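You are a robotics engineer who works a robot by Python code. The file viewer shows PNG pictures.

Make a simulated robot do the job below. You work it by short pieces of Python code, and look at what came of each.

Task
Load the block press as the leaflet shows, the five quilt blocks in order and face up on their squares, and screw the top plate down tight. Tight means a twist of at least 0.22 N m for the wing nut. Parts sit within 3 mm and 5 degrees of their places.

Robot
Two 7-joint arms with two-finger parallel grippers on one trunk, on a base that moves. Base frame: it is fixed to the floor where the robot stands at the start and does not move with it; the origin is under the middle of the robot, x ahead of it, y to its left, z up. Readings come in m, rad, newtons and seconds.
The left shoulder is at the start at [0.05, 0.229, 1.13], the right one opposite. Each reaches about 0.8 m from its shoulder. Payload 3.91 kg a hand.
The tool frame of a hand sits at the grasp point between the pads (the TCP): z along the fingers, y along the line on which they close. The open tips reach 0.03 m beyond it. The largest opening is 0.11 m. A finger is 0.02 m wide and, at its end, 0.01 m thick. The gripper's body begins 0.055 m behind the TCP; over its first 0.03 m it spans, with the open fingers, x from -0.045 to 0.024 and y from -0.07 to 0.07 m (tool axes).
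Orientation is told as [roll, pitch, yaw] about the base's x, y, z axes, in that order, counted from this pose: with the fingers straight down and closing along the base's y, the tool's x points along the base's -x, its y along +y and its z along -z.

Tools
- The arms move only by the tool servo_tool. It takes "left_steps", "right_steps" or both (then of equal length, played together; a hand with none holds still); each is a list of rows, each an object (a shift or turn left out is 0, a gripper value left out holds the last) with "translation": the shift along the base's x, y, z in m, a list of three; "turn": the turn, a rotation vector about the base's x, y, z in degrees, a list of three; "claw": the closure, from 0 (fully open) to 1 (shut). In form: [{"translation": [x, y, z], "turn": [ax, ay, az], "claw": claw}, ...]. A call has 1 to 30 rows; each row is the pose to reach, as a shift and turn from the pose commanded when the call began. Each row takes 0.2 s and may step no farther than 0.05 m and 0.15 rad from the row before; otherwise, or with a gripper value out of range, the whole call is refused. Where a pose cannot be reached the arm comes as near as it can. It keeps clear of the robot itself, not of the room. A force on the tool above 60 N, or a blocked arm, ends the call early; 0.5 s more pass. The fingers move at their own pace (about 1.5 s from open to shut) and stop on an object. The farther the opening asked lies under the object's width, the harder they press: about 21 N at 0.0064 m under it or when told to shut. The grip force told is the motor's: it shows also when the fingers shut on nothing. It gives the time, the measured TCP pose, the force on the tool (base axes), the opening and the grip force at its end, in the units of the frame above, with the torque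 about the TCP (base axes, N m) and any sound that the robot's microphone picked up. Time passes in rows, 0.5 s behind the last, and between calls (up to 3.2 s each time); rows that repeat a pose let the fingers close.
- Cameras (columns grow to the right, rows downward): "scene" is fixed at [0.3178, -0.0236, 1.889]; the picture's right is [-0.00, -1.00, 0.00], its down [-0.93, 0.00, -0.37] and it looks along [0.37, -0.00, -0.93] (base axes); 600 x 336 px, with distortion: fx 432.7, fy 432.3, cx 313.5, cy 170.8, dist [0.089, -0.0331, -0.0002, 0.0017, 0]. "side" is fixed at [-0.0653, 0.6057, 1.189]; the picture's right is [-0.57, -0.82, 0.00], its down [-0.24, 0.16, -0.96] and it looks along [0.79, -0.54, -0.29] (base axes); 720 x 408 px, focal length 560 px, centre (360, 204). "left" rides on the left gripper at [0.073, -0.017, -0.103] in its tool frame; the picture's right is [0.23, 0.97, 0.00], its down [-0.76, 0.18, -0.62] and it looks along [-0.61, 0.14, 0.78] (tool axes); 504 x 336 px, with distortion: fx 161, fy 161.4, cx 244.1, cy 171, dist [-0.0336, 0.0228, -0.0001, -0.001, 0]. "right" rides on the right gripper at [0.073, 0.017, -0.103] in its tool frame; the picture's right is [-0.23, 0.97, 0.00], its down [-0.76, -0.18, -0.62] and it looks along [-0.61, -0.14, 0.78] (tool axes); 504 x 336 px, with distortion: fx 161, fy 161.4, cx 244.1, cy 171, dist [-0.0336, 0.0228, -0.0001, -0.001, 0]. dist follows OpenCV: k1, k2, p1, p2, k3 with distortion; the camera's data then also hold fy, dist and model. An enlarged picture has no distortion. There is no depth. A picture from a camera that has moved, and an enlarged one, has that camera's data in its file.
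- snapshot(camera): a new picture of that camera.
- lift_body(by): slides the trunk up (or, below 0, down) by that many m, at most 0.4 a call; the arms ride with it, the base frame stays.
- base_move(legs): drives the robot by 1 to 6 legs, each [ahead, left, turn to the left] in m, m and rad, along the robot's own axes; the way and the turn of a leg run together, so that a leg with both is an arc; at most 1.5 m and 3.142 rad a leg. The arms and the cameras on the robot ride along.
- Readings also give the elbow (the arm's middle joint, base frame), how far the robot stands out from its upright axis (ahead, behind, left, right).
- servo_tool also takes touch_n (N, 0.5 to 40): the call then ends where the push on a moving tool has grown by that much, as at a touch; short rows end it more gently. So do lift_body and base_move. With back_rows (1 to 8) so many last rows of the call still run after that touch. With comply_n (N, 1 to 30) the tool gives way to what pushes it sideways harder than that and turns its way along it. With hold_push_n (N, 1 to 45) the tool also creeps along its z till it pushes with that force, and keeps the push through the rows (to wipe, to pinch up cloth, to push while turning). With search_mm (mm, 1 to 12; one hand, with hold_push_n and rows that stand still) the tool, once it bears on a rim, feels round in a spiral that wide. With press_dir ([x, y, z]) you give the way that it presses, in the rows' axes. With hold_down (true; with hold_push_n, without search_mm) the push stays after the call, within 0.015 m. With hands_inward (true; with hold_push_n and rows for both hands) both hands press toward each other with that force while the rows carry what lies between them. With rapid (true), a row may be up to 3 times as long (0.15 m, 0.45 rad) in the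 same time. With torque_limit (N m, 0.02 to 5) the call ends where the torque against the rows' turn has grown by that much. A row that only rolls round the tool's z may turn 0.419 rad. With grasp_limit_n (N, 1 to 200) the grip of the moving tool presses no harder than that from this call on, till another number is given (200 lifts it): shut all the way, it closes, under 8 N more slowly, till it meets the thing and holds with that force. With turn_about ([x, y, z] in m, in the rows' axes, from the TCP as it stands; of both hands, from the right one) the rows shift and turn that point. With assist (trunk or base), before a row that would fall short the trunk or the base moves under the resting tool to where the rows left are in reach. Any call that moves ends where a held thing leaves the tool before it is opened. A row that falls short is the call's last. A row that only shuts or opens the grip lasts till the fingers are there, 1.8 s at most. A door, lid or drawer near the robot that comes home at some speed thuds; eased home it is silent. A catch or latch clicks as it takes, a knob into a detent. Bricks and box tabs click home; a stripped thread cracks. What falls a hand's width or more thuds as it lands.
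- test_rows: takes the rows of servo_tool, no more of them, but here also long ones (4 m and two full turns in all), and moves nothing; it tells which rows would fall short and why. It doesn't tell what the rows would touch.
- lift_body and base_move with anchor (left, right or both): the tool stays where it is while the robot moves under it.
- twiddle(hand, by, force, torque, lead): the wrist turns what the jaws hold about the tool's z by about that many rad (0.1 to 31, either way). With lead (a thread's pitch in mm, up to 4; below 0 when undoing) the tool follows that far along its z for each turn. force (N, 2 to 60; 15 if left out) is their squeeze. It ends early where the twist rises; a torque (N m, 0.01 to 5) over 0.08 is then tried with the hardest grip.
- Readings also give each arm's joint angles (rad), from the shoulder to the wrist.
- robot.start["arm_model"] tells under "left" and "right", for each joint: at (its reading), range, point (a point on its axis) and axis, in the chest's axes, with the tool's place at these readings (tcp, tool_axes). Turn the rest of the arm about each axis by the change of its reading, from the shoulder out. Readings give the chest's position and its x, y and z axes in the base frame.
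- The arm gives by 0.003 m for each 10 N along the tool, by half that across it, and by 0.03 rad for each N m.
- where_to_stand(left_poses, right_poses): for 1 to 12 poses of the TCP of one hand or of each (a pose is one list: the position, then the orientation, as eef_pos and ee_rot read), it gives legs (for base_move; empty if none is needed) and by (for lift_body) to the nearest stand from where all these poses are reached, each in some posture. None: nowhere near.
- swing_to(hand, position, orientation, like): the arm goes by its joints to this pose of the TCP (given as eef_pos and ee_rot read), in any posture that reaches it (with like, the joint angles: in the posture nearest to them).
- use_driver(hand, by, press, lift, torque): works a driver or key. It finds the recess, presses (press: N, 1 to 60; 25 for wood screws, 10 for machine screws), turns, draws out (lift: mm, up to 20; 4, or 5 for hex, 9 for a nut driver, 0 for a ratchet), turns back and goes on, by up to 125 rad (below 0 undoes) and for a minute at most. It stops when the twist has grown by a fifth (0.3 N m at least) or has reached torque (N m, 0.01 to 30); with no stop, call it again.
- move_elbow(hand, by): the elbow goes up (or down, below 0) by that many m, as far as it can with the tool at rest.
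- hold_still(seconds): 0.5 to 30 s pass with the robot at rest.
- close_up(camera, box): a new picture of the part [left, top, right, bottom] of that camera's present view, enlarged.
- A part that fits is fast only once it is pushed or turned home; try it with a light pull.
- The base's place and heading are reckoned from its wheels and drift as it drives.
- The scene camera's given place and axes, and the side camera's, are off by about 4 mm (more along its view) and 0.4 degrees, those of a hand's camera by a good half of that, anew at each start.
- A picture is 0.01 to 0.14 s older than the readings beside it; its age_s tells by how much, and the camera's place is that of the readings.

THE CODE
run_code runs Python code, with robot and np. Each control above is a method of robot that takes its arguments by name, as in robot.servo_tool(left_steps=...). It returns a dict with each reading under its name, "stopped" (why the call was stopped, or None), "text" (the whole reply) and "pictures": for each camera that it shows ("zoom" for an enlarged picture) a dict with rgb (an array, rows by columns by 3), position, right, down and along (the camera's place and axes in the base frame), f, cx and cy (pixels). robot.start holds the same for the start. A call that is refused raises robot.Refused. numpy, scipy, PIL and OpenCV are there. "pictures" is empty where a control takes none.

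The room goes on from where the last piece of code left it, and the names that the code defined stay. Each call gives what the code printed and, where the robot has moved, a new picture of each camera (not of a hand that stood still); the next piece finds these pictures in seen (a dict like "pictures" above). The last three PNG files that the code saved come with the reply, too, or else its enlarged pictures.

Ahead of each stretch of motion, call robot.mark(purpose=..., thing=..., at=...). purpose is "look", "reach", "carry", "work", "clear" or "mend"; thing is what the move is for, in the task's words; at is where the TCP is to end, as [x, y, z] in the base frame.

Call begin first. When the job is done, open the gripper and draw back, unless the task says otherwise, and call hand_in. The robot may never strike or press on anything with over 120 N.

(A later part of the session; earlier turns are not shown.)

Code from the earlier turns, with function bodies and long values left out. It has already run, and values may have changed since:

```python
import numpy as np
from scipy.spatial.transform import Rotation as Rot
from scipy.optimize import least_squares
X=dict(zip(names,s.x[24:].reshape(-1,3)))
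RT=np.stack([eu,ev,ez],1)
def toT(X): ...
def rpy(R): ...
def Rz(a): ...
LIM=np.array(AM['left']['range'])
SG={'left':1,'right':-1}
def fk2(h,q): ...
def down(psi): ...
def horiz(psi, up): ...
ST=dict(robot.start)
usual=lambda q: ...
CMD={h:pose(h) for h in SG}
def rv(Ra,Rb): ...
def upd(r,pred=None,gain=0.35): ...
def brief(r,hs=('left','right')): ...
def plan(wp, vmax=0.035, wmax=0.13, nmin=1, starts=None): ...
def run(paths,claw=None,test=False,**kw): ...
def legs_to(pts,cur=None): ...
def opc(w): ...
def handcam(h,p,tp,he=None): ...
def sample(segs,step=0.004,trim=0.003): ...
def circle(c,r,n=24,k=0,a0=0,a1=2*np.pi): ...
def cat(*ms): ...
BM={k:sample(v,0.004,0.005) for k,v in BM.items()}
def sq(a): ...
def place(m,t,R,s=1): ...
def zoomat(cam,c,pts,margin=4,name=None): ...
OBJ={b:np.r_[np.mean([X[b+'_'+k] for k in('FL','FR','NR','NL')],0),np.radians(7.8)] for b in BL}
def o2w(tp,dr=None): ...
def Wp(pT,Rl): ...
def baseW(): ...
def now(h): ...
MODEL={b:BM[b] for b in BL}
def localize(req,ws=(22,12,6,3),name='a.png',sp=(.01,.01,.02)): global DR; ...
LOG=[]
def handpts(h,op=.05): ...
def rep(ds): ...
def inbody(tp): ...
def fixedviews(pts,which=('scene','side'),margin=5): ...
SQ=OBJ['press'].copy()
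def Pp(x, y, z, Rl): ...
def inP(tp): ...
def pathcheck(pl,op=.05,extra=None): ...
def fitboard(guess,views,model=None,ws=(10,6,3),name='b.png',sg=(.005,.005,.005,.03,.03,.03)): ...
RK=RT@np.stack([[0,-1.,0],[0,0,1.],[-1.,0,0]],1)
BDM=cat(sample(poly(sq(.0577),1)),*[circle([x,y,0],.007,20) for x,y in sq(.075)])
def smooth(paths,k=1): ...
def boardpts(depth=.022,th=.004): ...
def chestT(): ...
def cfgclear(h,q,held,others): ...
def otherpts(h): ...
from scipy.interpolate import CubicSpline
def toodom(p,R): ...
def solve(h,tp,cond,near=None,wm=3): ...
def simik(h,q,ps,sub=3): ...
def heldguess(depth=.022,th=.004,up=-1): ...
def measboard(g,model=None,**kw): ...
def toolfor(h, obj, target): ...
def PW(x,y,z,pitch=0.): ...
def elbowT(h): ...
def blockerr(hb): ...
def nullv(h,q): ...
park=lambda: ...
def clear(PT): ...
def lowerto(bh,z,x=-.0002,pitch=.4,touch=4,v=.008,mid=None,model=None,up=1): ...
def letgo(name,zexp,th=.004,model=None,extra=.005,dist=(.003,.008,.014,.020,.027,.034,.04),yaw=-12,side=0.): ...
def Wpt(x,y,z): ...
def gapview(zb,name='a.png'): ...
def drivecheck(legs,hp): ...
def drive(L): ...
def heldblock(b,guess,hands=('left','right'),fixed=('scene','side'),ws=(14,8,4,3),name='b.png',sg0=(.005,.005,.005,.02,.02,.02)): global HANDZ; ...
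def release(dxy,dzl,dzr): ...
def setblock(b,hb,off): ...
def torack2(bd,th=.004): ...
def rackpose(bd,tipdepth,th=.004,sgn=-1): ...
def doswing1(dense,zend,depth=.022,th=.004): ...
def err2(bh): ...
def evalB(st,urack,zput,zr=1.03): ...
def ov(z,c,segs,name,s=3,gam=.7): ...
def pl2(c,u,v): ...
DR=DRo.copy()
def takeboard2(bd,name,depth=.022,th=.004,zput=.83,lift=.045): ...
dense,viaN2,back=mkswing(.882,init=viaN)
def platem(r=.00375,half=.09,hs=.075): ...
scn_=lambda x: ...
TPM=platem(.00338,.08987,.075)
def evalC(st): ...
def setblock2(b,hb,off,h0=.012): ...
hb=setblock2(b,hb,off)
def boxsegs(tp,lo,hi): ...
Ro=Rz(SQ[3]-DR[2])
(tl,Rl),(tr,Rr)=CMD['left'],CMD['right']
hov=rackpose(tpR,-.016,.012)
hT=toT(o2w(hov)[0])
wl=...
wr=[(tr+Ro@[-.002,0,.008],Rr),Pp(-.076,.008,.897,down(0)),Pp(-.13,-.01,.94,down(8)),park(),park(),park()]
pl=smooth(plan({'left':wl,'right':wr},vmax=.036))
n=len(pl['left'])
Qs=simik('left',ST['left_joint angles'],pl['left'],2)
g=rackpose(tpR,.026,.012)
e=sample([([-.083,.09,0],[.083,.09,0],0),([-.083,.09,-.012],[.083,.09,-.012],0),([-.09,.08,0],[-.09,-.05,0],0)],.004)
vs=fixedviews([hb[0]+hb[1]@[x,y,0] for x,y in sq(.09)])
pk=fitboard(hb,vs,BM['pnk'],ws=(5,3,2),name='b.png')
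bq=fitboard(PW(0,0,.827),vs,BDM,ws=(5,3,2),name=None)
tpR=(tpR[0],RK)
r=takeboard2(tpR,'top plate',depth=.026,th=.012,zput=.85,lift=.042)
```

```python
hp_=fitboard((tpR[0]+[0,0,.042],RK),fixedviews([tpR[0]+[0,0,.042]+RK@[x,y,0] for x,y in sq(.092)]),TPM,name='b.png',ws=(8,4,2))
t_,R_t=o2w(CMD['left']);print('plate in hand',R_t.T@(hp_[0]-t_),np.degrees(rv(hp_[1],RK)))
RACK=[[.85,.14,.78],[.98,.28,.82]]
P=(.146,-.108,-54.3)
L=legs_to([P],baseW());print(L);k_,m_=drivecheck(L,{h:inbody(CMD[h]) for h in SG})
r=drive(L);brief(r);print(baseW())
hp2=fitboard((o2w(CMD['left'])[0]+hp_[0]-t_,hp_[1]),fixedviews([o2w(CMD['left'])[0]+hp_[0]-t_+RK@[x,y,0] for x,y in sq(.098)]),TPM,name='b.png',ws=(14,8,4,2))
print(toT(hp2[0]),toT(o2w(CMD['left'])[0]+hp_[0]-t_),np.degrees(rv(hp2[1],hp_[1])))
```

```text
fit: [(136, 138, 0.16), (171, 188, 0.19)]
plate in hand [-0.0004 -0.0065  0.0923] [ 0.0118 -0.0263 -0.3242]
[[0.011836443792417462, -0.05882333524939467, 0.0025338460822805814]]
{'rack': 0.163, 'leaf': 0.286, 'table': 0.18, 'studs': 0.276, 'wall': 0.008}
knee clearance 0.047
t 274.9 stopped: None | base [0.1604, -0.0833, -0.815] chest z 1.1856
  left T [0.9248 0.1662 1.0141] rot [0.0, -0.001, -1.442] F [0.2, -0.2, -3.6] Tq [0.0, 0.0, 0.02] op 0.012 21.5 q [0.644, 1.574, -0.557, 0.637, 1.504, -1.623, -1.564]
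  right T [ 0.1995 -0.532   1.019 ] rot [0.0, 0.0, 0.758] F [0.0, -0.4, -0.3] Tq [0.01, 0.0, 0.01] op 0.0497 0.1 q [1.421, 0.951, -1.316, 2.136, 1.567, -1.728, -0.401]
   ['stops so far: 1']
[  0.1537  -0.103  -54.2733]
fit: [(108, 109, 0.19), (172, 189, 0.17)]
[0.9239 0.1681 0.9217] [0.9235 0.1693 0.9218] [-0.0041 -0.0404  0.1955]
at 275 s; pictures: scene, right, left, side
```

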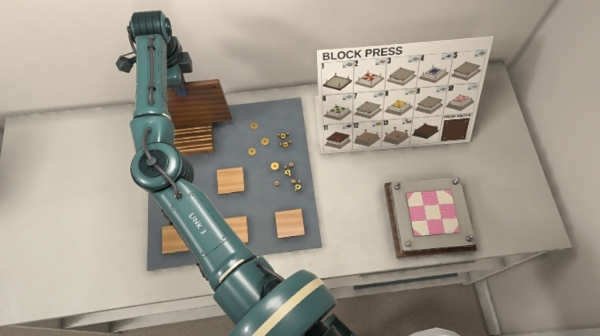

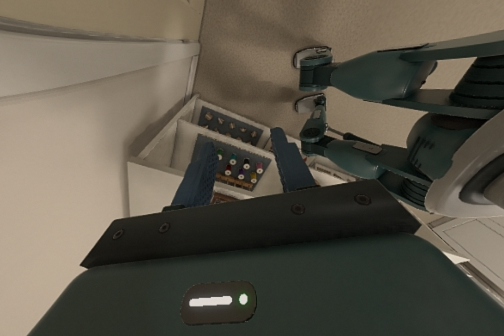

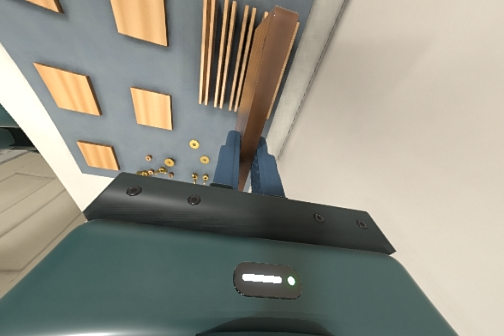

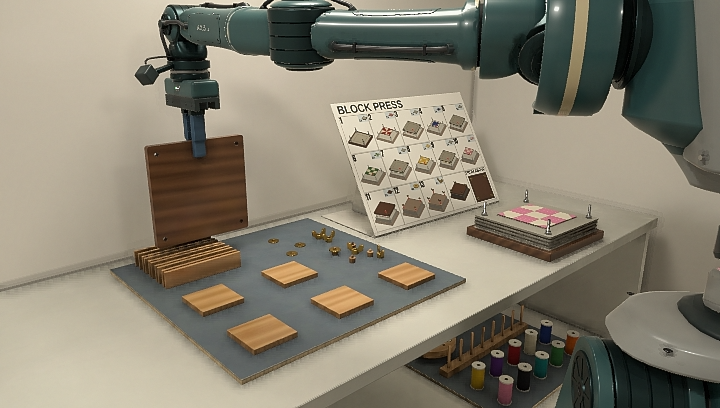

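```python
DR[:2]+=(hp2[0]-(o2w(CMD['left'])[0]+hp_[0]-t_))[:2]*.7
DEP=.0277;THP=.012
def optpath3(h,qa,qb,held,oth,init,marg=None,N=24,wn=8,maxiter=30,wx=0.):
    marg=marg or dict(rack=.04,leaf=.06,table=.04,studs=.05,wall=.06,arm=.045,self=.06,other=.06)
    K=len(init);ks=np.linspace(0,1,K+2);ss=np.linspace(0,1,N+1);da,db=cfgclear(h,qa,held,oth),cfgclear(h,qb,held,oth)
    mk=lambda x:CubicSpline(ks,np.r_[[qa],x.reshape(K,7),[qb]],bc_type='natural')
    def rs(x):
        Q=mk(x)(ss);F=[fk2(h,q) for q in Q];r=[]
        for i in range(N):
            d=Q[i+1]-Q[i];n=nullv(h,(Q[i]+Q[i+1])/2)
            r+=list((F[i+1][0]-F[i][0])/.035*.8)+list(rv(F[i+1][1],F[i][1])/.13*.8)+list(d/.2*.6)+list(n*(n@d)*wn)+[wx*F[i][1][2,0]]
        for s,q in zip(ss[1:-1],Q[1:-1]):
            d=cfgclear(h,q,held,oth)
            for k in marg: r.append(max(0,min(marg[k],da[k]+s*.25,db[k]+(1-s)*.25)-d[k])*150)
            r+=list(np.maximum(0,.28-np.minimum(q-LIM[:,0],LIM[:,1]-q))*30)+[max(0,.6-abs(q[5]))*10]
        return np.array(r)
    s=least_squares(rs,np.array(init).ravel(),max_nfev=maxiter,ftol=1e-3);print('cost',s.cost);return s.x.reshape(K,7),mk(s.x)
qa=np.array(ST['left_joint angles']);hover=Pp(-.12+DEP,0,.885,horiz(0,1));q1=solve('left',hover,usual)[:7];print(q1)
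held=np.r_[handpts('left',THP)[::4],boardpts(DEP,THP)];oth=otherpts('right')
via3,spl=optpath3('left',qa,q1,held,oth,viaN2,wx=3.)
dense=[toodom(*fk2('left',spl(s))[:2]) for s in np.linspace(0,1,61)]
Qs=simik('left',qa,dense[1:],2);c_,Bm=chestT()
for i in range(2,60,4):
    q=Qs[i];tp=o2w(dense[i+1]);print(toT(tp[0]).round(2),toT(tp[1][:,2]).round(2),'xz',tp[1][2,0].round(2),q.round(2),{k:round(float(v),3) for k,v in cfgclear('left',q,held,oth).items()})
print(Qs[-1].round(2))
```

```text
[ 0.1912 -0.1272 -0.7959  1.4031 -1.5306 -1.7175 -0.0568]
cost 23.66062987592172
[0.92 0.11 1.05] [ 0.03 -0.01 -1.  ] xz -0.0 [ 0.66  1.64 -0.54  0.91  1.53 -1.66 -1.37] {'rack': 0.048, 'leaf': 0.178, 'table': 0.035, 'studs': 0.425, 'wall': 0.051, 'arm': 0.066, 'self': 0.514, 'other': 0.812}
[0.89 0.03 1.09] [ 0.08  0.01 -1.  ] xz 0.02 [ 0.69  1.7  -0.51  1.26  1.56 -1.71 -1.14] {'rack': 0.091, 'leaf': 0.103, 'table': 0.074, 'studs': 0.35, 'wall': 0.089, 'arm': 0.11, 'self': 0.453, 'other': 0.732}
[ 0.84 -0.03  1.12] [ 0.14  0.   -0.99] xz 0.03 [ 0.72  1.72 -0.46  1.57  1.57 -1.74 -0.95] {'rack': 0.143, 'leaf': 0.055, 'table': 0.098, 'studs': 0.277, 'wall': 0.143, 'arm': 0.172, 'self': 0.385, 'other': 0.65}
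[ 0.79 -0.09  1.13] [ 0.23 -0.07 -0.97] xz 0.02 [ 0.75  1.68 -0.4   1.82  1.56 -1.73 -0.82] {'rack': 0.207, 'leaf': 0.075, 'table': 0.121, 'studs': 0.21, 'wall': 0.174, 'arm': 0.237, 'self': 0.313, 'other': 0.578}
[ 0.75 -0.15  1.14] [ 0.33 -0.21 -0.92] xz -0.02 [ 0.78  1.6  -0.34  2.01  1.49 -1.68 -0.75] {'rack': 0.289, 'leaf': 0.068, 'table': 0.14, 'studs': 0.164, 'wall': 0.182, 'arm': 0.294, 'self': 0.252, 'other': 0.508}
[ 0.73 -0.21  1.15] [ 0.41 -0.39 -0.82] xz -0.06 [ 0.8   1.5  -0.33  2.13  1.36 -1.56 -0.71] {'rack': 0.382, 'leaf': 0.06, 'table': 0.176, 'studs': 0.162, 'wall': 0.18, 'arm': 0.317, 'self': 0.212, 'other': 0.45}
[ 0.72 -0.26  1.14] [ 0.47 -0.56 -0.68] xz -0.09 [ 0.76  1.39 -0.37  2.21  1.12 -1.39 -0.68] {'rack': 0.448, 'leaf': 0.06, 'table': 0.196, 'studs': 0.186, 'wall': 0.175, 'arm': 0.289, 'self': 0.193, 'other': 0.406}
[ 0.71 -0.32  1.12] [ 0.51 -0.69 -0.52] xz -0.08 [ 0.69  1.24 -0.45  2.24  0.78 -1.23 -0.63] {'rack': 0.455, 'leaf': 0.059, 'table': 0.202, 'studs': 0.18, 'wall': 0.173, 'arm': 0.251, 'self': 0.182, 'other': 0.37}
[ 0.69 -0.37  1.09] [ 0.55 -0.75 -0.38] xz -0.05 [ 0.61  1.07 -0.56  2.23  0.37 -1.14 -0.56] {'rack': 0.466, 'leaf': 0.06, 'table': 0.197, 'studs': 0.178, 'wall': 0.179, 'arm': 0.202, 'self': 0.176, 'other': 0.339}
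[ 0.67 -0.4   1.05] [ 0.63 -0.74 -0.26] xz -0.01 [ 0.55  0.86 -0.68  2.17 -0.05 -1.16 -0.48] {'rack': 0.481, 'leaf': 0.06, 'table': 0.185, 'studs': 0.147, 'wall': 0.185, 'arm': 0.15, 'self': 0.172, 'other': 0.318}
[ 0.64 -0.42  1.02] [ 0.74 -0.65 -0.17] xz 0.01 [ 0.5   0.65 -0.79  2.08 -0.43 -1.29 -0.4 ] {'rack': 0.501, 'leaf': 0.064, 'table': 0.146, 'studs': 0.113, 'wall': 0.172, 'arm': 0.106, 'self': 0.171, 'other': 0.272}
[ 0.61 -0.43  0.99] [ 0.86 -0.5  -0.12] xz 0.01 [ 0.48  0.45 -0.89  1.96 -0.74 -1.47 -0.32] {'rack': 0.527, 'leaf': 0.076, 'table': 0.114, 'studs': 0.076, 'wall': 0.181, 'arm': 0.075, 'self': 0.159, 'other': 0.2}
[ 0.58 -0.43  0.96] [ 0.94 -0.34 -0.09] xz -0.0 [ 0.45  0.29 -0.96  1.81 -0.95 -1.64 -0.23] {'rack': 0.546, 'leaf': 0.093, 'table': 0.082, 'studs': 0.05, 'wall': 0.205, 'arm': 0.062, 'self': 0.152, 'other': 0.146}
[ 0.55 -0.42  0.92] [ 0.98 -0.19 -0.06] xz -0.0 [ 0.42  0.16 -1.01  1.64 -1.1  -1.79 -0.14] {'rack': 0.521, 'leaf': 0.113, 'table': 0.047, 'studs': 0.045, 'wall': 0.236, 'arm': 0.067, 'self': 0.146, 'other': 0.117}
[ 0.51 -0.41  0.89] [ 1.   -0.06 -0.02] xz 0.0 [ 0.39  0.04 -1.06  1.45 -1.22 -1.92 -0.04] {'rack': 0.494, 'leaf': 0.14, 'table': 0.013, 'studs': 0.028, 'wall': 0.268, 'arm': 0.064, 'self': 0.135, 'other': 0.098}
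[ 0.38  0.01 -1.07  1.4  -1.24 -1.95 -0.01]
at 275 s; pictures: none, as the robot has not moved
```

```python
for vm in(.036,.038,.041,.044,.047):
    pl=smooth(plan({'left':dense[1:]},vmax=vm,wmax=.14))
    if len(pl['left'])<=30: break
print(len(pl['left']),vm)
Qs=simik('left',ST['left_joint angles'],pl['left'],2);ds=[cfgclear('left',q,np.r_[handpts('left',THP)[::2],boardpts(DEP,THP)],oth) for q in Qs];rep(ds[1:])
rt=run({'left':pl['left'][1::2]+[pl['left'][-1],Pp(-.12+DEP,0,.866,horiz(0,1))]},test=True);assert 'every row' in rt['text']
rt=run(pl,test=True);assert 'every row' in rt['text']
r=run(pl);brief(r,['left']);print('elbow',elbowT('left'))
bh=measboard(heldguess(DEP,THP,up=1),TPM,ws=(16,10,5,3))
```

```text
30 0.036
{'rack': 0.026, 'leaf': 0.055, 'table': 0.008, 'studs': 0.023, 'wall': 0.044, 'arm': 0.057, 'self': 0.131, 'other': 0.096}
test: every row is in reach
test: every row is in reach
t 281.2 stopped: None | base [0.1603, -0.0835, -0.815] chest z 1.1856
  left T [ 0.4936 -0.4062  0.8863] rot [1.57, -0.002, -1.481] F [-1.0, -0.2, -2.2] Tq [-0.01, 0.2, -0.01] op 0.012 21.3 q [0.272, -0.049, -0.93, 1.412, -1.393, -1.833, -0.045]
   ["left joints allow a turn about the tool's z of: [2.967, -0.349]", 'stops so far: 1']
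elbow [ 0.397  -0.1084  0.8905]
fit: [(171, 188, 0.18), (97, 101, 0.11)]
board in press axes [-0.0019 -0.0016  0.8913] rpy [-0.01  0.21 -0.78]
at 281 s; pictures: scene, left, side, b.png
```

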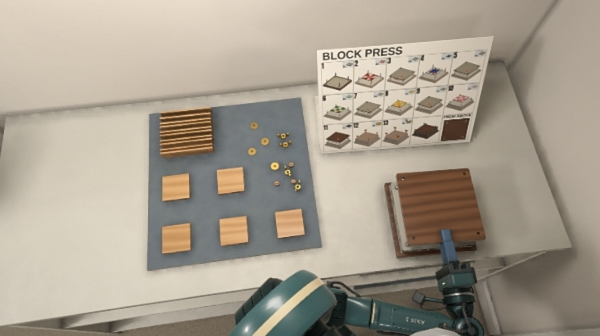

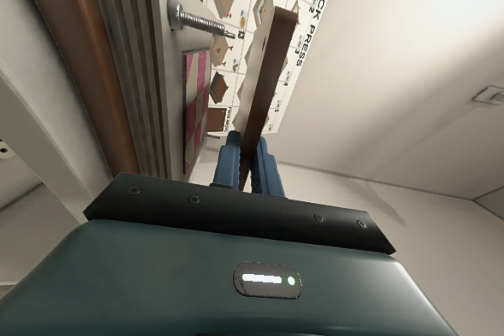

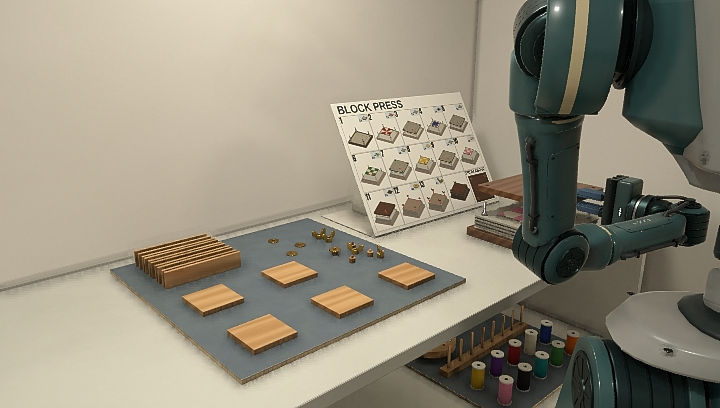

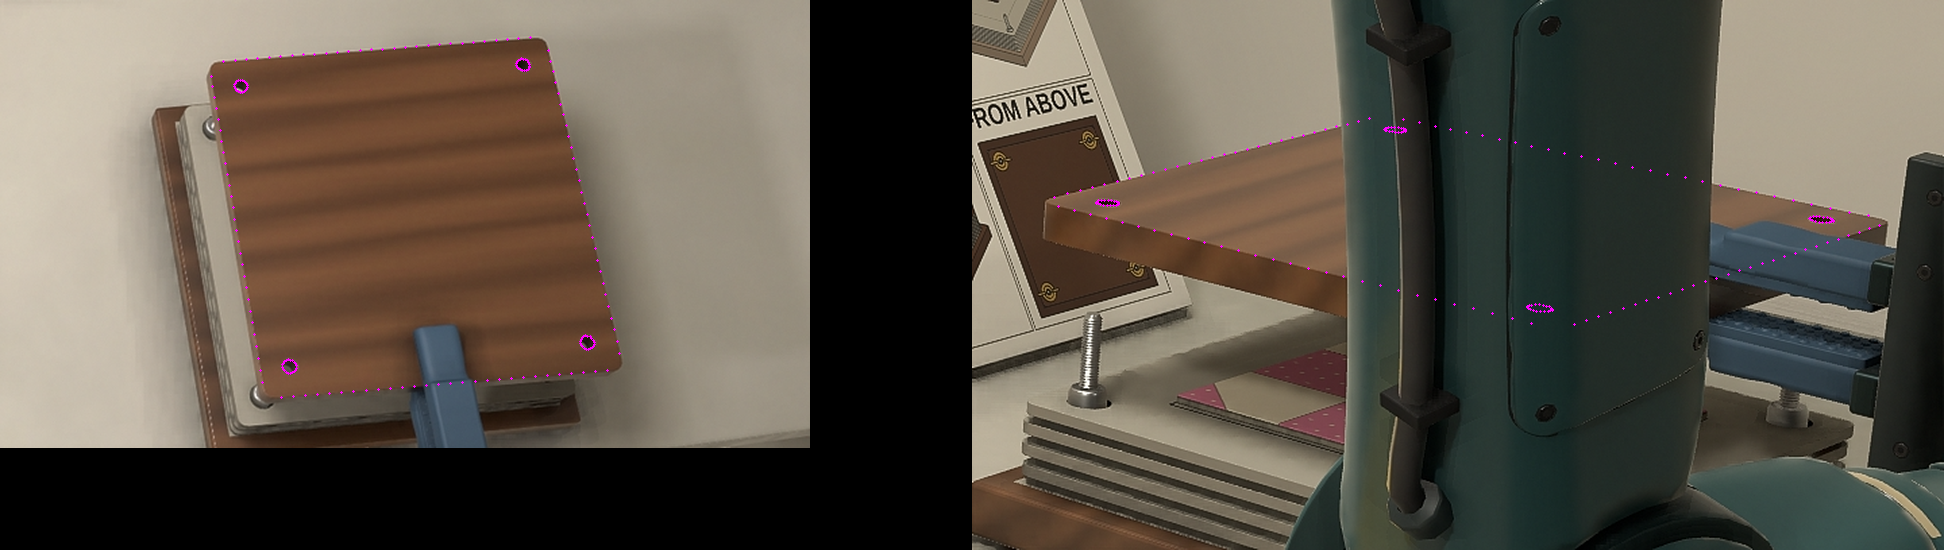

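```python
for k in('FL','FR','NL','NR'): print(k,inP((X['st_'+k],np.eye(3)))[0])
def holeerr(bh):
    e=[(Rz(SQ[3]).T@(bh[0]+bh[1]@[x,y,-.012]-Wpt(x,y,0))) for x,y in sq(.075)];print(np.round(np.array(e)*1000,1).tolist());return max(np.hypot(*a[:2]) for a in e)
bh,r=lowerto(bh,.872,x=0.,pitch=.1,mid=.883,model=TPM,v=.006);print(holeerr(bh))
```

```text
FL [0.0747 0.0749 0.8556]
FR [ 0.0744 -0.0744  0.8557]
NL [-0.075   0.075   0.8557]
NR [-0.075  -0.075   0.8556]
test: every row is in reach
t 283.0 stopped: None | base [0.1603, -0.0835, -0.815] chest z 1.1856
  left T [ 0.4962 -0.4062  0.8635] rot [1.575, 0.001, -1.463] F [-0.1, -0.2, -1.7] Tq [-0.01, 0.25, 0.01] op 0.012 21.1 q [0.274, -0.066, -0.92, 1.319, -1.389, -1.827, 0.031]
   ["left joints allow a turn about the tool's z of: [2.967, -0.175]", 'stops so far: 1']
elbow [ 0.3942 -0.1105  0.8939]
fit: [(167, 187, 0.19), (101, 107, 0.12)]
board in press axes [ 0.0009 -0.0003  0.87  ] rpy [-0.04  0.04  0.24]
[[0.6, 0.0, 857.9], [0.6, -0.6, 858.0], [1.2, -0.6, 858.1], [1.2, 0.0, 858.0]]
0.0013500055961995334
at 283 s; pictures: scene, left, side, b.png
```

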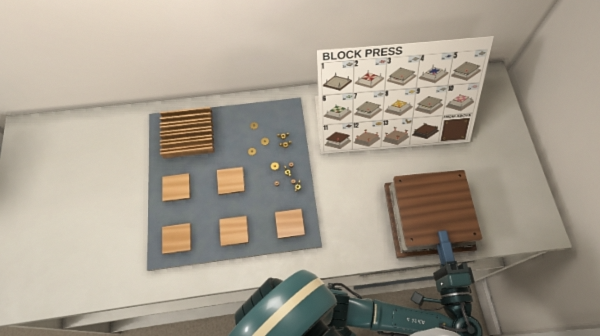

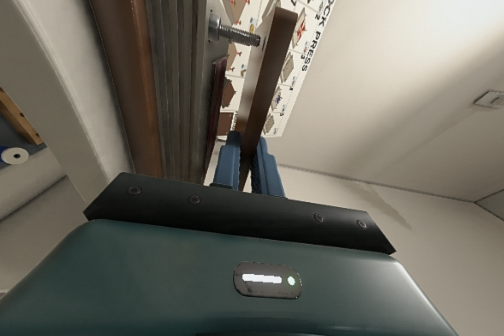

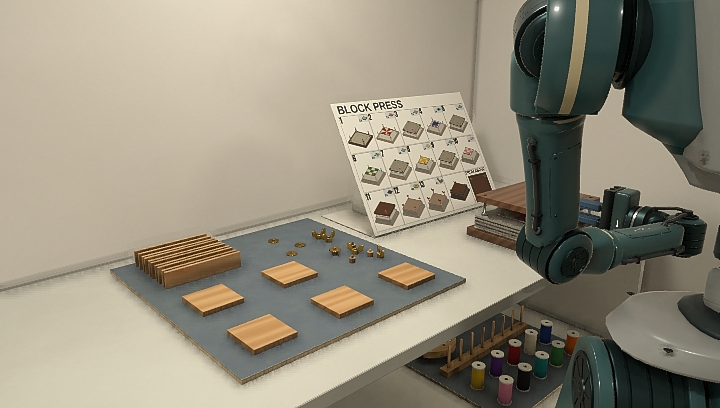

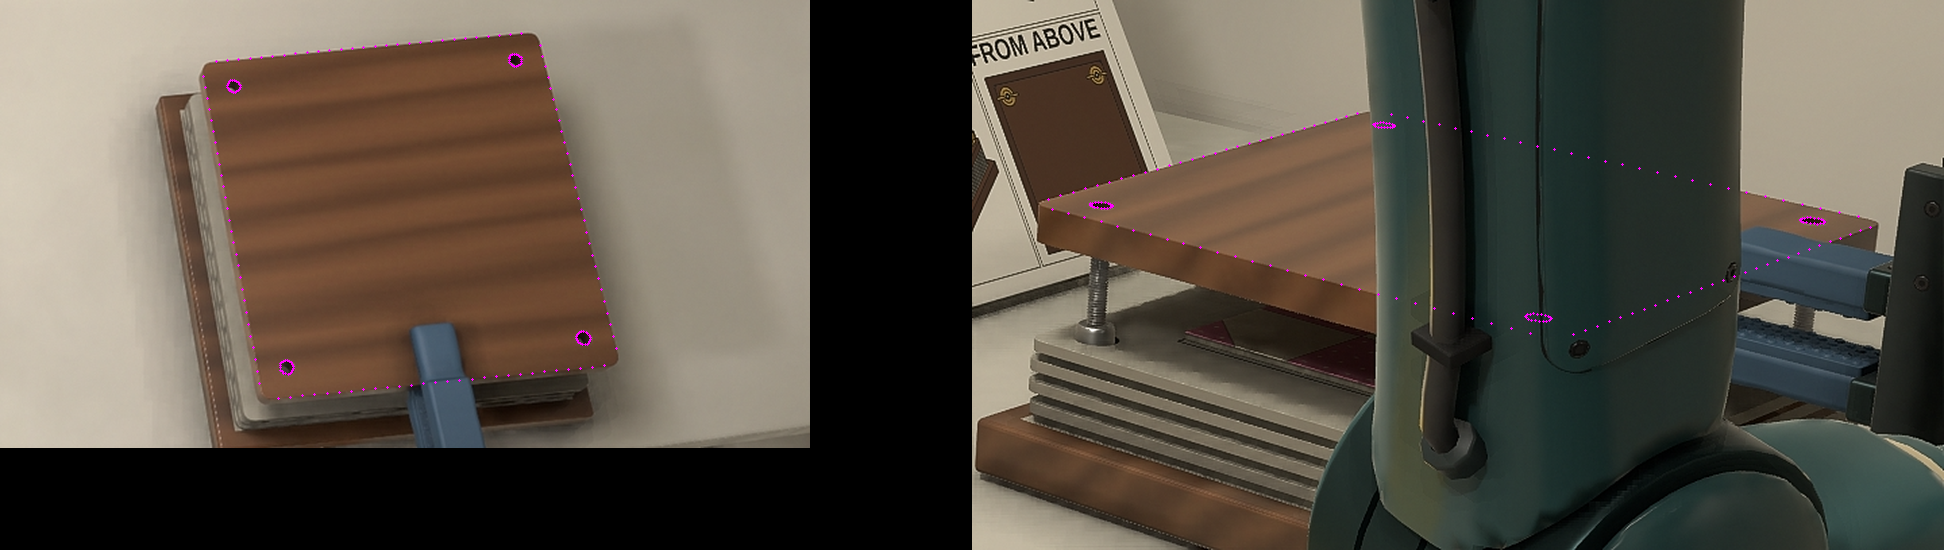

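```python
tw=PW(-.0002,0,bh[0][2],.05);gn=.6
tw=(bh[0]+gn*(tw[0]-bh[0]),Rot.from_rotvec(.5*rv(tw[1],bh[1])).as_matrix()@bh[1])
r=run({'left':[toolfor('left',bh,tw)]});print('F',r['left_wrist_force'],r['left_wrist_torque'])
bh=measboard(tw,TPM,ws=(6,4,2));print(holeerr(bh))
p,tp=now('left');cam=handcam('left',p,o2w(tp))
z=zoomat('left',cam,[Wpt(-.075,.075,.84),Wpt(-.075,.075,.872)],3);c=handcam('left',z,o2w(tp))
ov(z,c,[place(circle([-.075,.075,-.012],.00338,24),*bh)[0],[Wpt(-.075,.075,.831),Wpt(-.075,.075,.8556)]],'a.png',3,.55)
```

```text
F [0.0, -0.3, -3.1] [0.0, 0.24, 0.02]
fit: [(177, 185, 0.16), (102, 108, 0.13)]
board in press axes [0.0007 0.0002 0.8701] rpy [-0.02  0.04  0.26]
[[0.4, 0.6, 858.0], [0.4, -0.1, 858.1], [1.1, -0.1, 858.1], [1.1, 0.6, 858.0]]
0.0011966892553039797
at 283 s; pictures: scene, side, b.png, a.png
```

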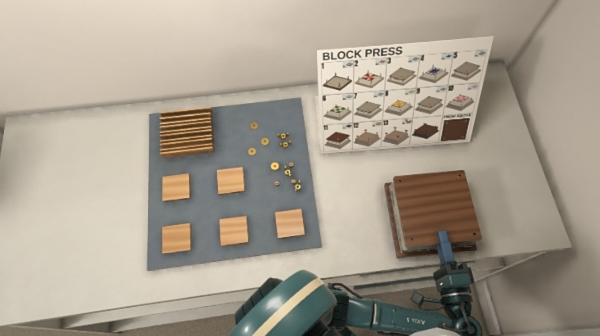

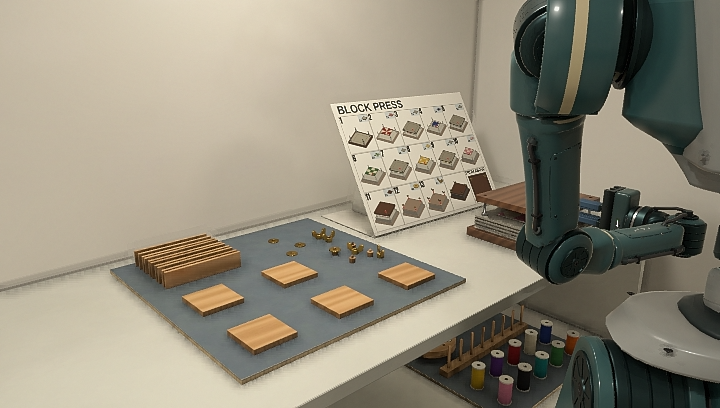

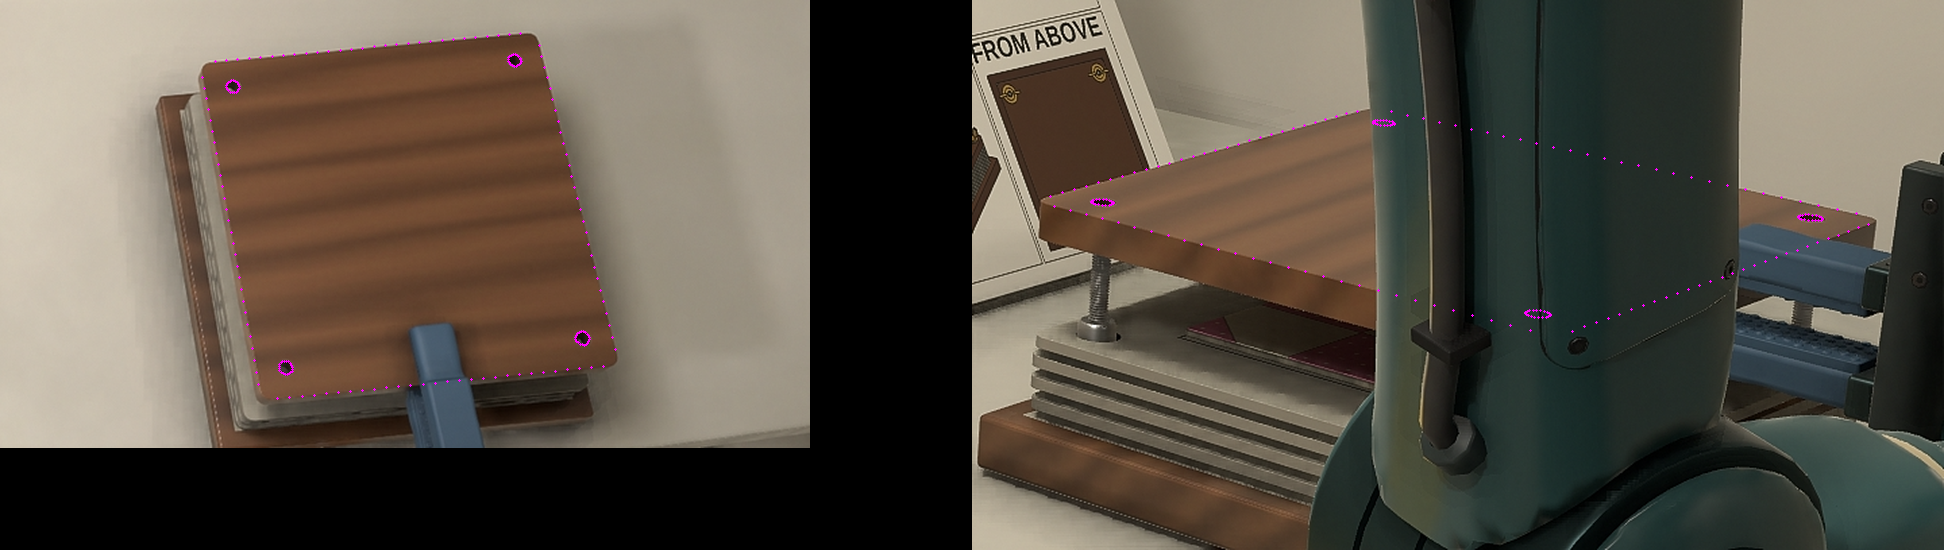

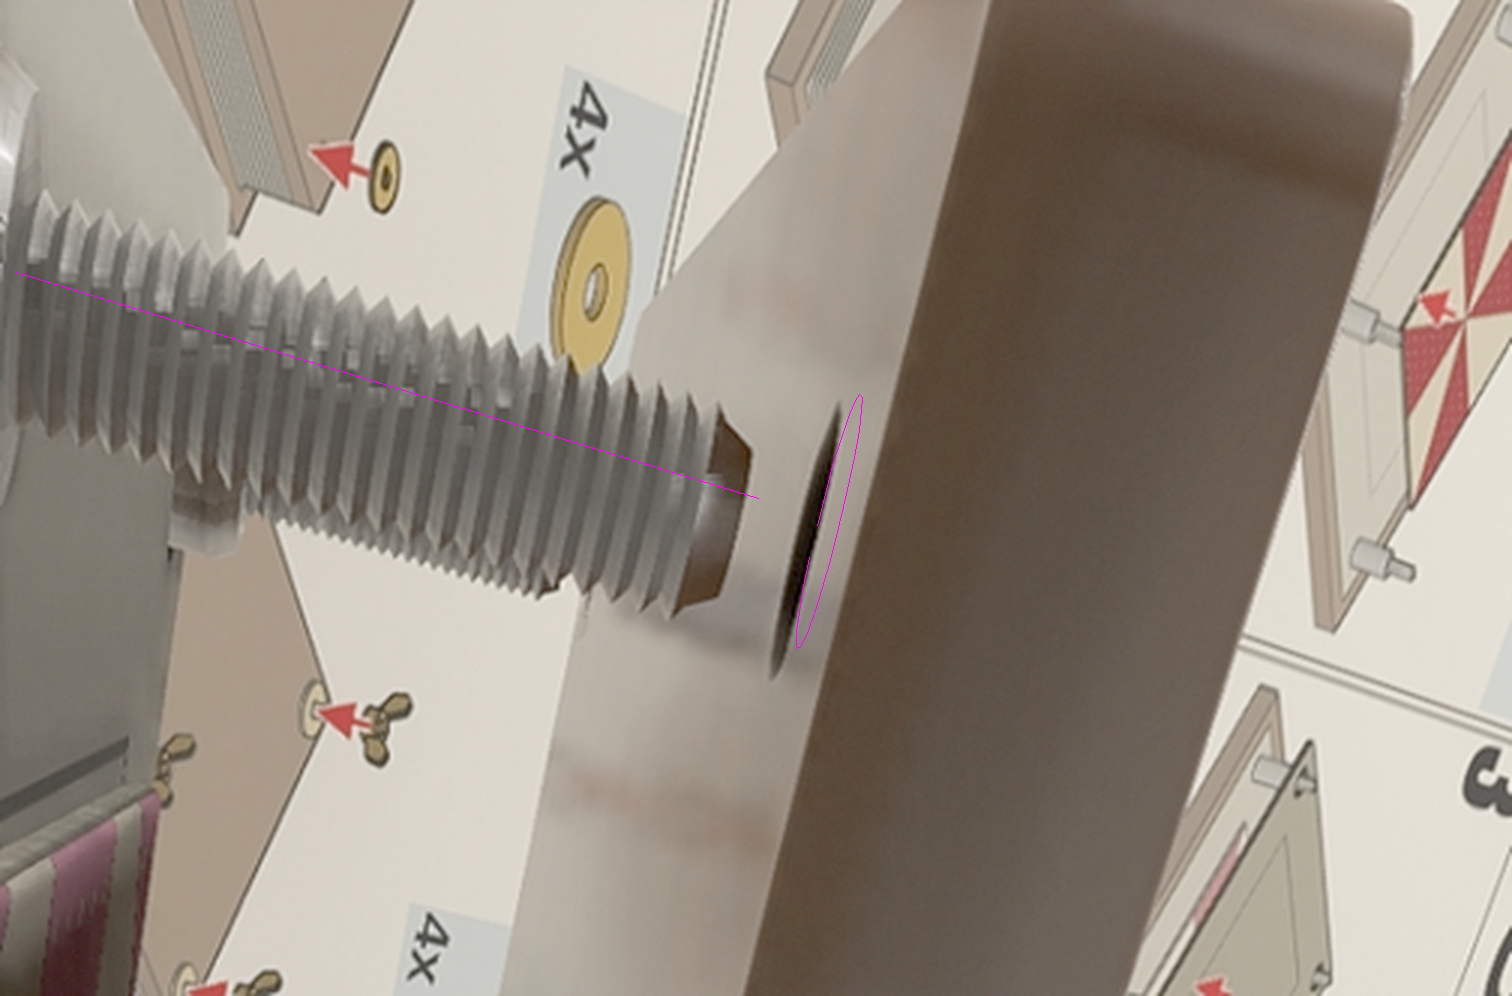

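```python
tw=PW(-.0002,0,bh[0][2],.05);gn=.8
tw=(bh[0]+gn*(tw[0]-bh[0]),Rot.from_rotvec(.8*rv(tw[1],bh[1])).as_matrix()@bh[1])
r=run({'left':[toolfor('left',bh,tw)]});print('F',r['left_wrist_force'],r['left_wrist_torque'])
bh=measboard(tw,TPM,ws=(6,4,2));print(holeerr(bh))
```

```text
F [-0.3, 0.6, -2.0] [-0.03, 0.22, -0.03]
fit: [(176, 187, 0.2), (99, 104, 0.15)]
board in press axes [0.0005 0.0001 0.8694] rpy [-0.03  0.05  0.25]
[[0.2, 0.5, 857.3], [0.2, -0.2, 857.5], [0.8, -0.2, 857.5], [0.8, 0.5, 857.4]]
0.0009431662217203801
at 284 s; pictures: scene, side, b.png
```

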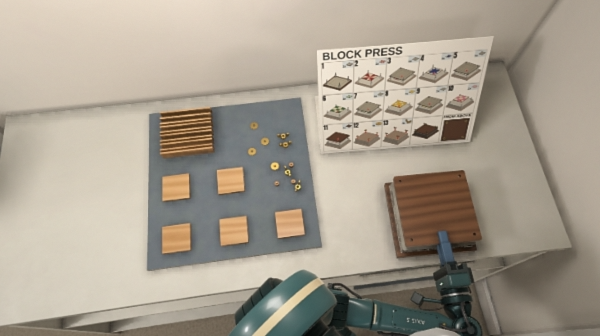

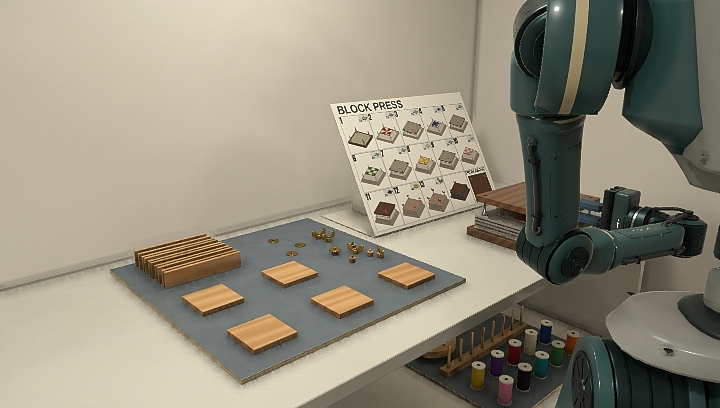

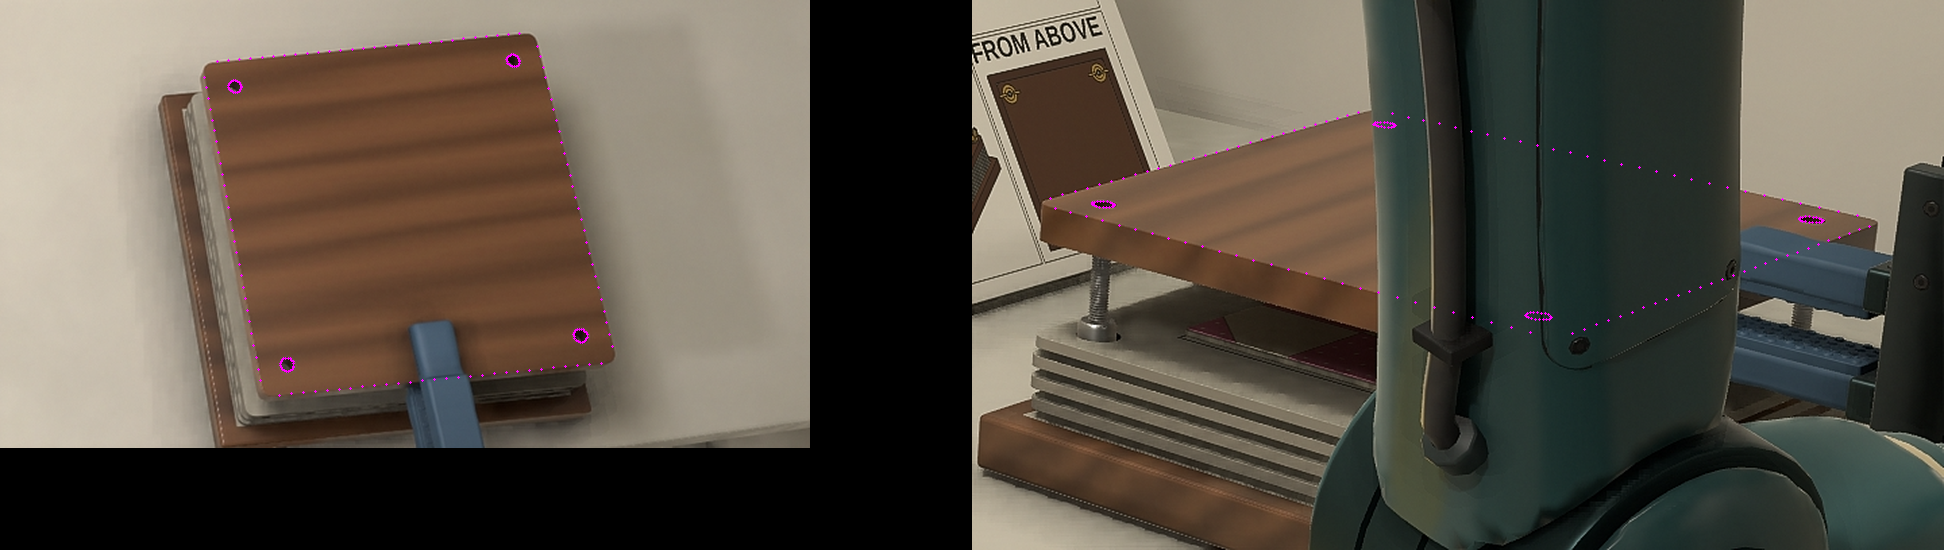

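```python
z0=CMD['left'][0][2]
r=upd(robot.lift_body(by=-.015,touch_n=4));brief(r,['left']);print(r['text'][:300])
bh=measboard((bh[0]+[0,0,CMD['left'][0][2]-z0],bh[1]),TPM,ws=(10,5,3));print(holeerr(bh))
```

```text
t 285.3 stopped: None | base [0.1603, -0.0835, -0.815] chest z 1.1733
  left T [ 0.4976 -0.406   0.8493] rot [1.575, 0.001, -1.463] F [0.2, -0.6, -2.2] Tq [-0.05, 0.22, -0.04] op 0.012 21.3 q [0.278, -0.066, -0.927, 1.309, -1.382, -1.833, 0.042]
   ['stops so far: 1']
clock: 285.3
left_eef_pos: [0.5478, -0.3352, 0.8493]
left_ee_rot: [1.575, 0.001, -1.463]
left_wrist_force: [0.2, -0.6, -2.2]
left_wrist_torque: [-0.05, 0.22, -0.04]
left_opening: 0.012
left_grasp_force: 21.3
left_joint angles: [0.278, -0.066, -0.927, 1.309, -1.382, -1.833, 0.042]
left_elbow: [0.4001
fit: [(115, 181, 0.25), (89, 104, 0.18)]
board in press axes [ 0.    -0.     0.855] rpy [-0.01  0.02  0.35]
[[-0.4, 0.4, 843.0], [-0.4, -0.5, 843.0], [0.5, -0.5, 843.1], [0.5, 0.4, 843.0]]
0.0006913022451481406
at 285 s; pictures: scene, right, left, side, b.png
```

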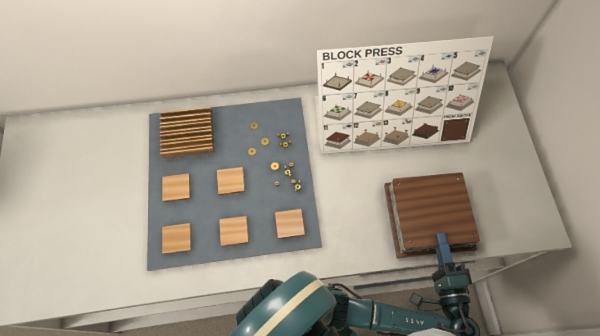

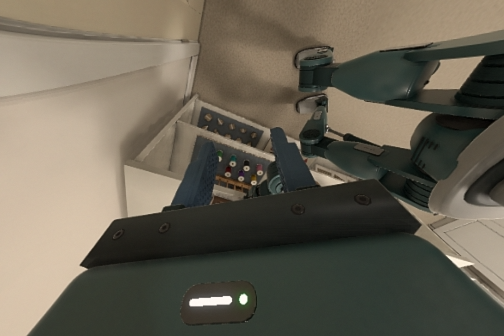

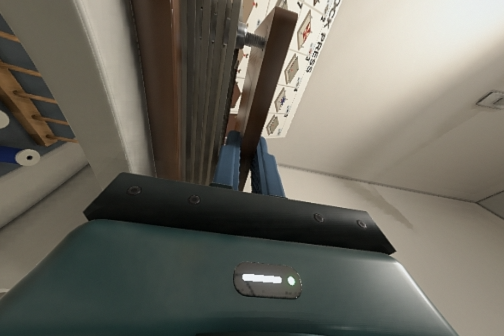

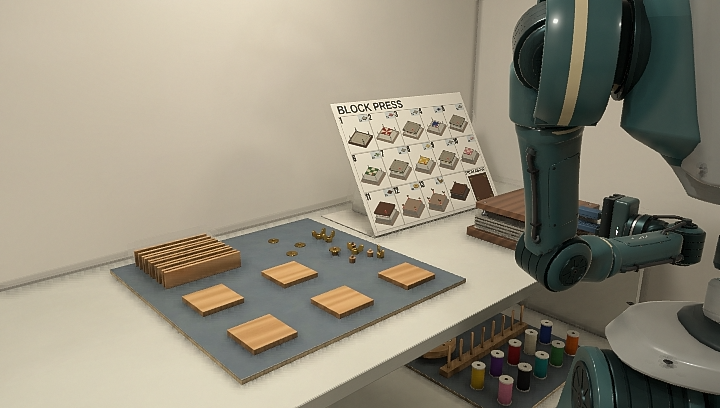

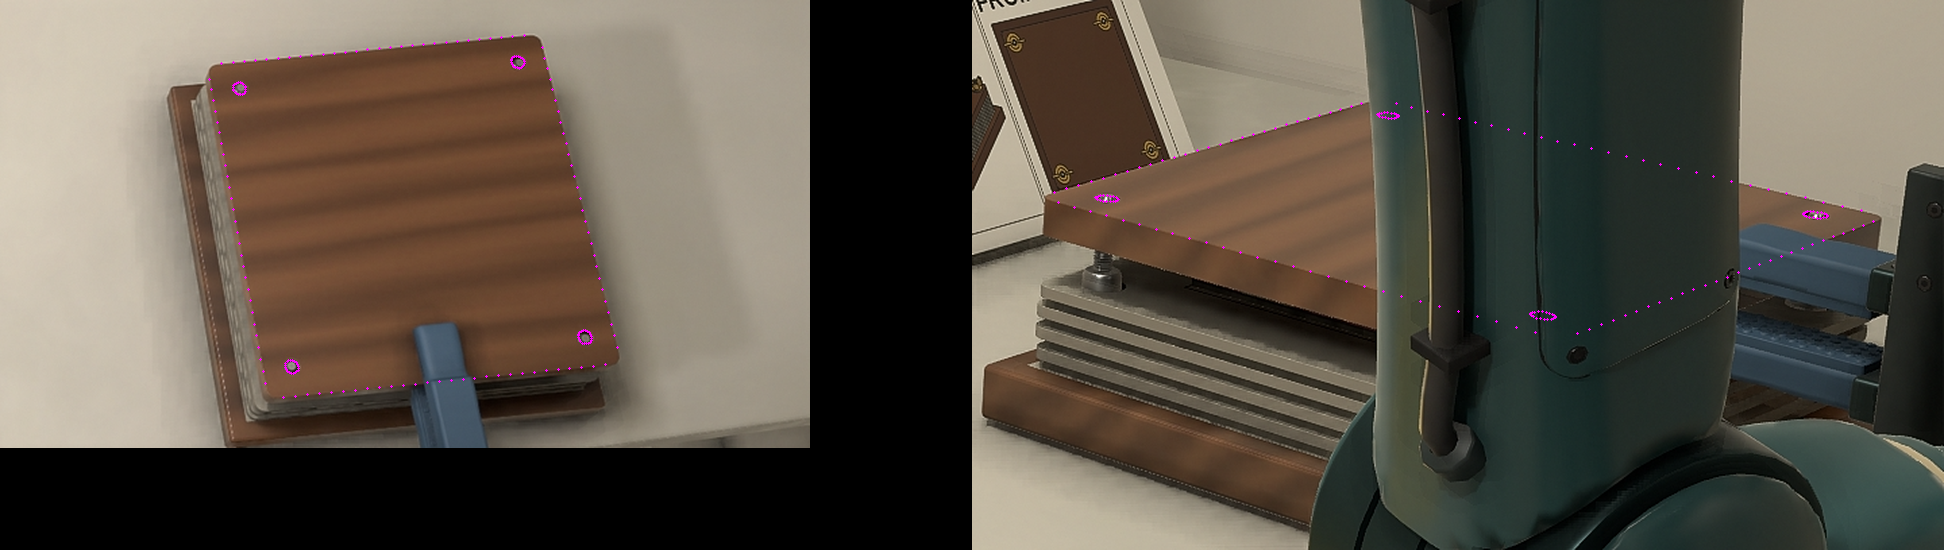

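```python
bh=letgo('top plate',.843,th=.012,model=TPM,extra=.0042,dist=(.003,.008,.014,.021,.028,.034,.040,.045))
print(holeerr(bh))
gapview(.830,'a.png')
```

```text
test: every row is in reach
t 285.9 stopped: None | base [0.1603, -0.0835, -0.815] chest z 1.1733
  left T [ 0.4976 -0.4059  0.8491] rot [1.571, -0.001, -1.471] F [0.8, -0.2, -0.7] Tq [0.0, 0.05, -0.01] op 0.0162 0.8 q [0.274, -0.061, -0.929, 1.318, -1.379, -1.826, 0.04]
   ["left joints allow a turn about the tool's z of: [2.967, -0.175]", 'stops so far: 1']
t 287.7 stopped: None | base [0.1603, -0.0835, -0.815] chest z 1.1727
  left T [ 0.4506 -0.4037  0.8483] rot [1.572, -0.002, -1.675] F [-0.4, -0.3, 0.4] Tq [-0.01, -0.01, -0.01] op 0.0159 0.1 q [0.237, 0.009, -1.1, 1.452, -1.354, -1.794, 0.017]
   ["left joints allow a turn about the tool's z of: [2.967, 0.0]", 'stops so far: 1']
fit: [(133, 183, 0.28), (77, 89, 0.11)]
board in press axes [-0.0008 -0.0005  0.8437] rpy [-0.04  0.01  0.03]
[[-0.8, -0.5, 831.6], [-0.8, -0.6, 831.6], [-0.7, -0.6, 831.7], [-0.7, -0.5, 831.7]]
0.0010004372020124515
at 288 s; pictures: scene, left, side, b.png, a.png
```

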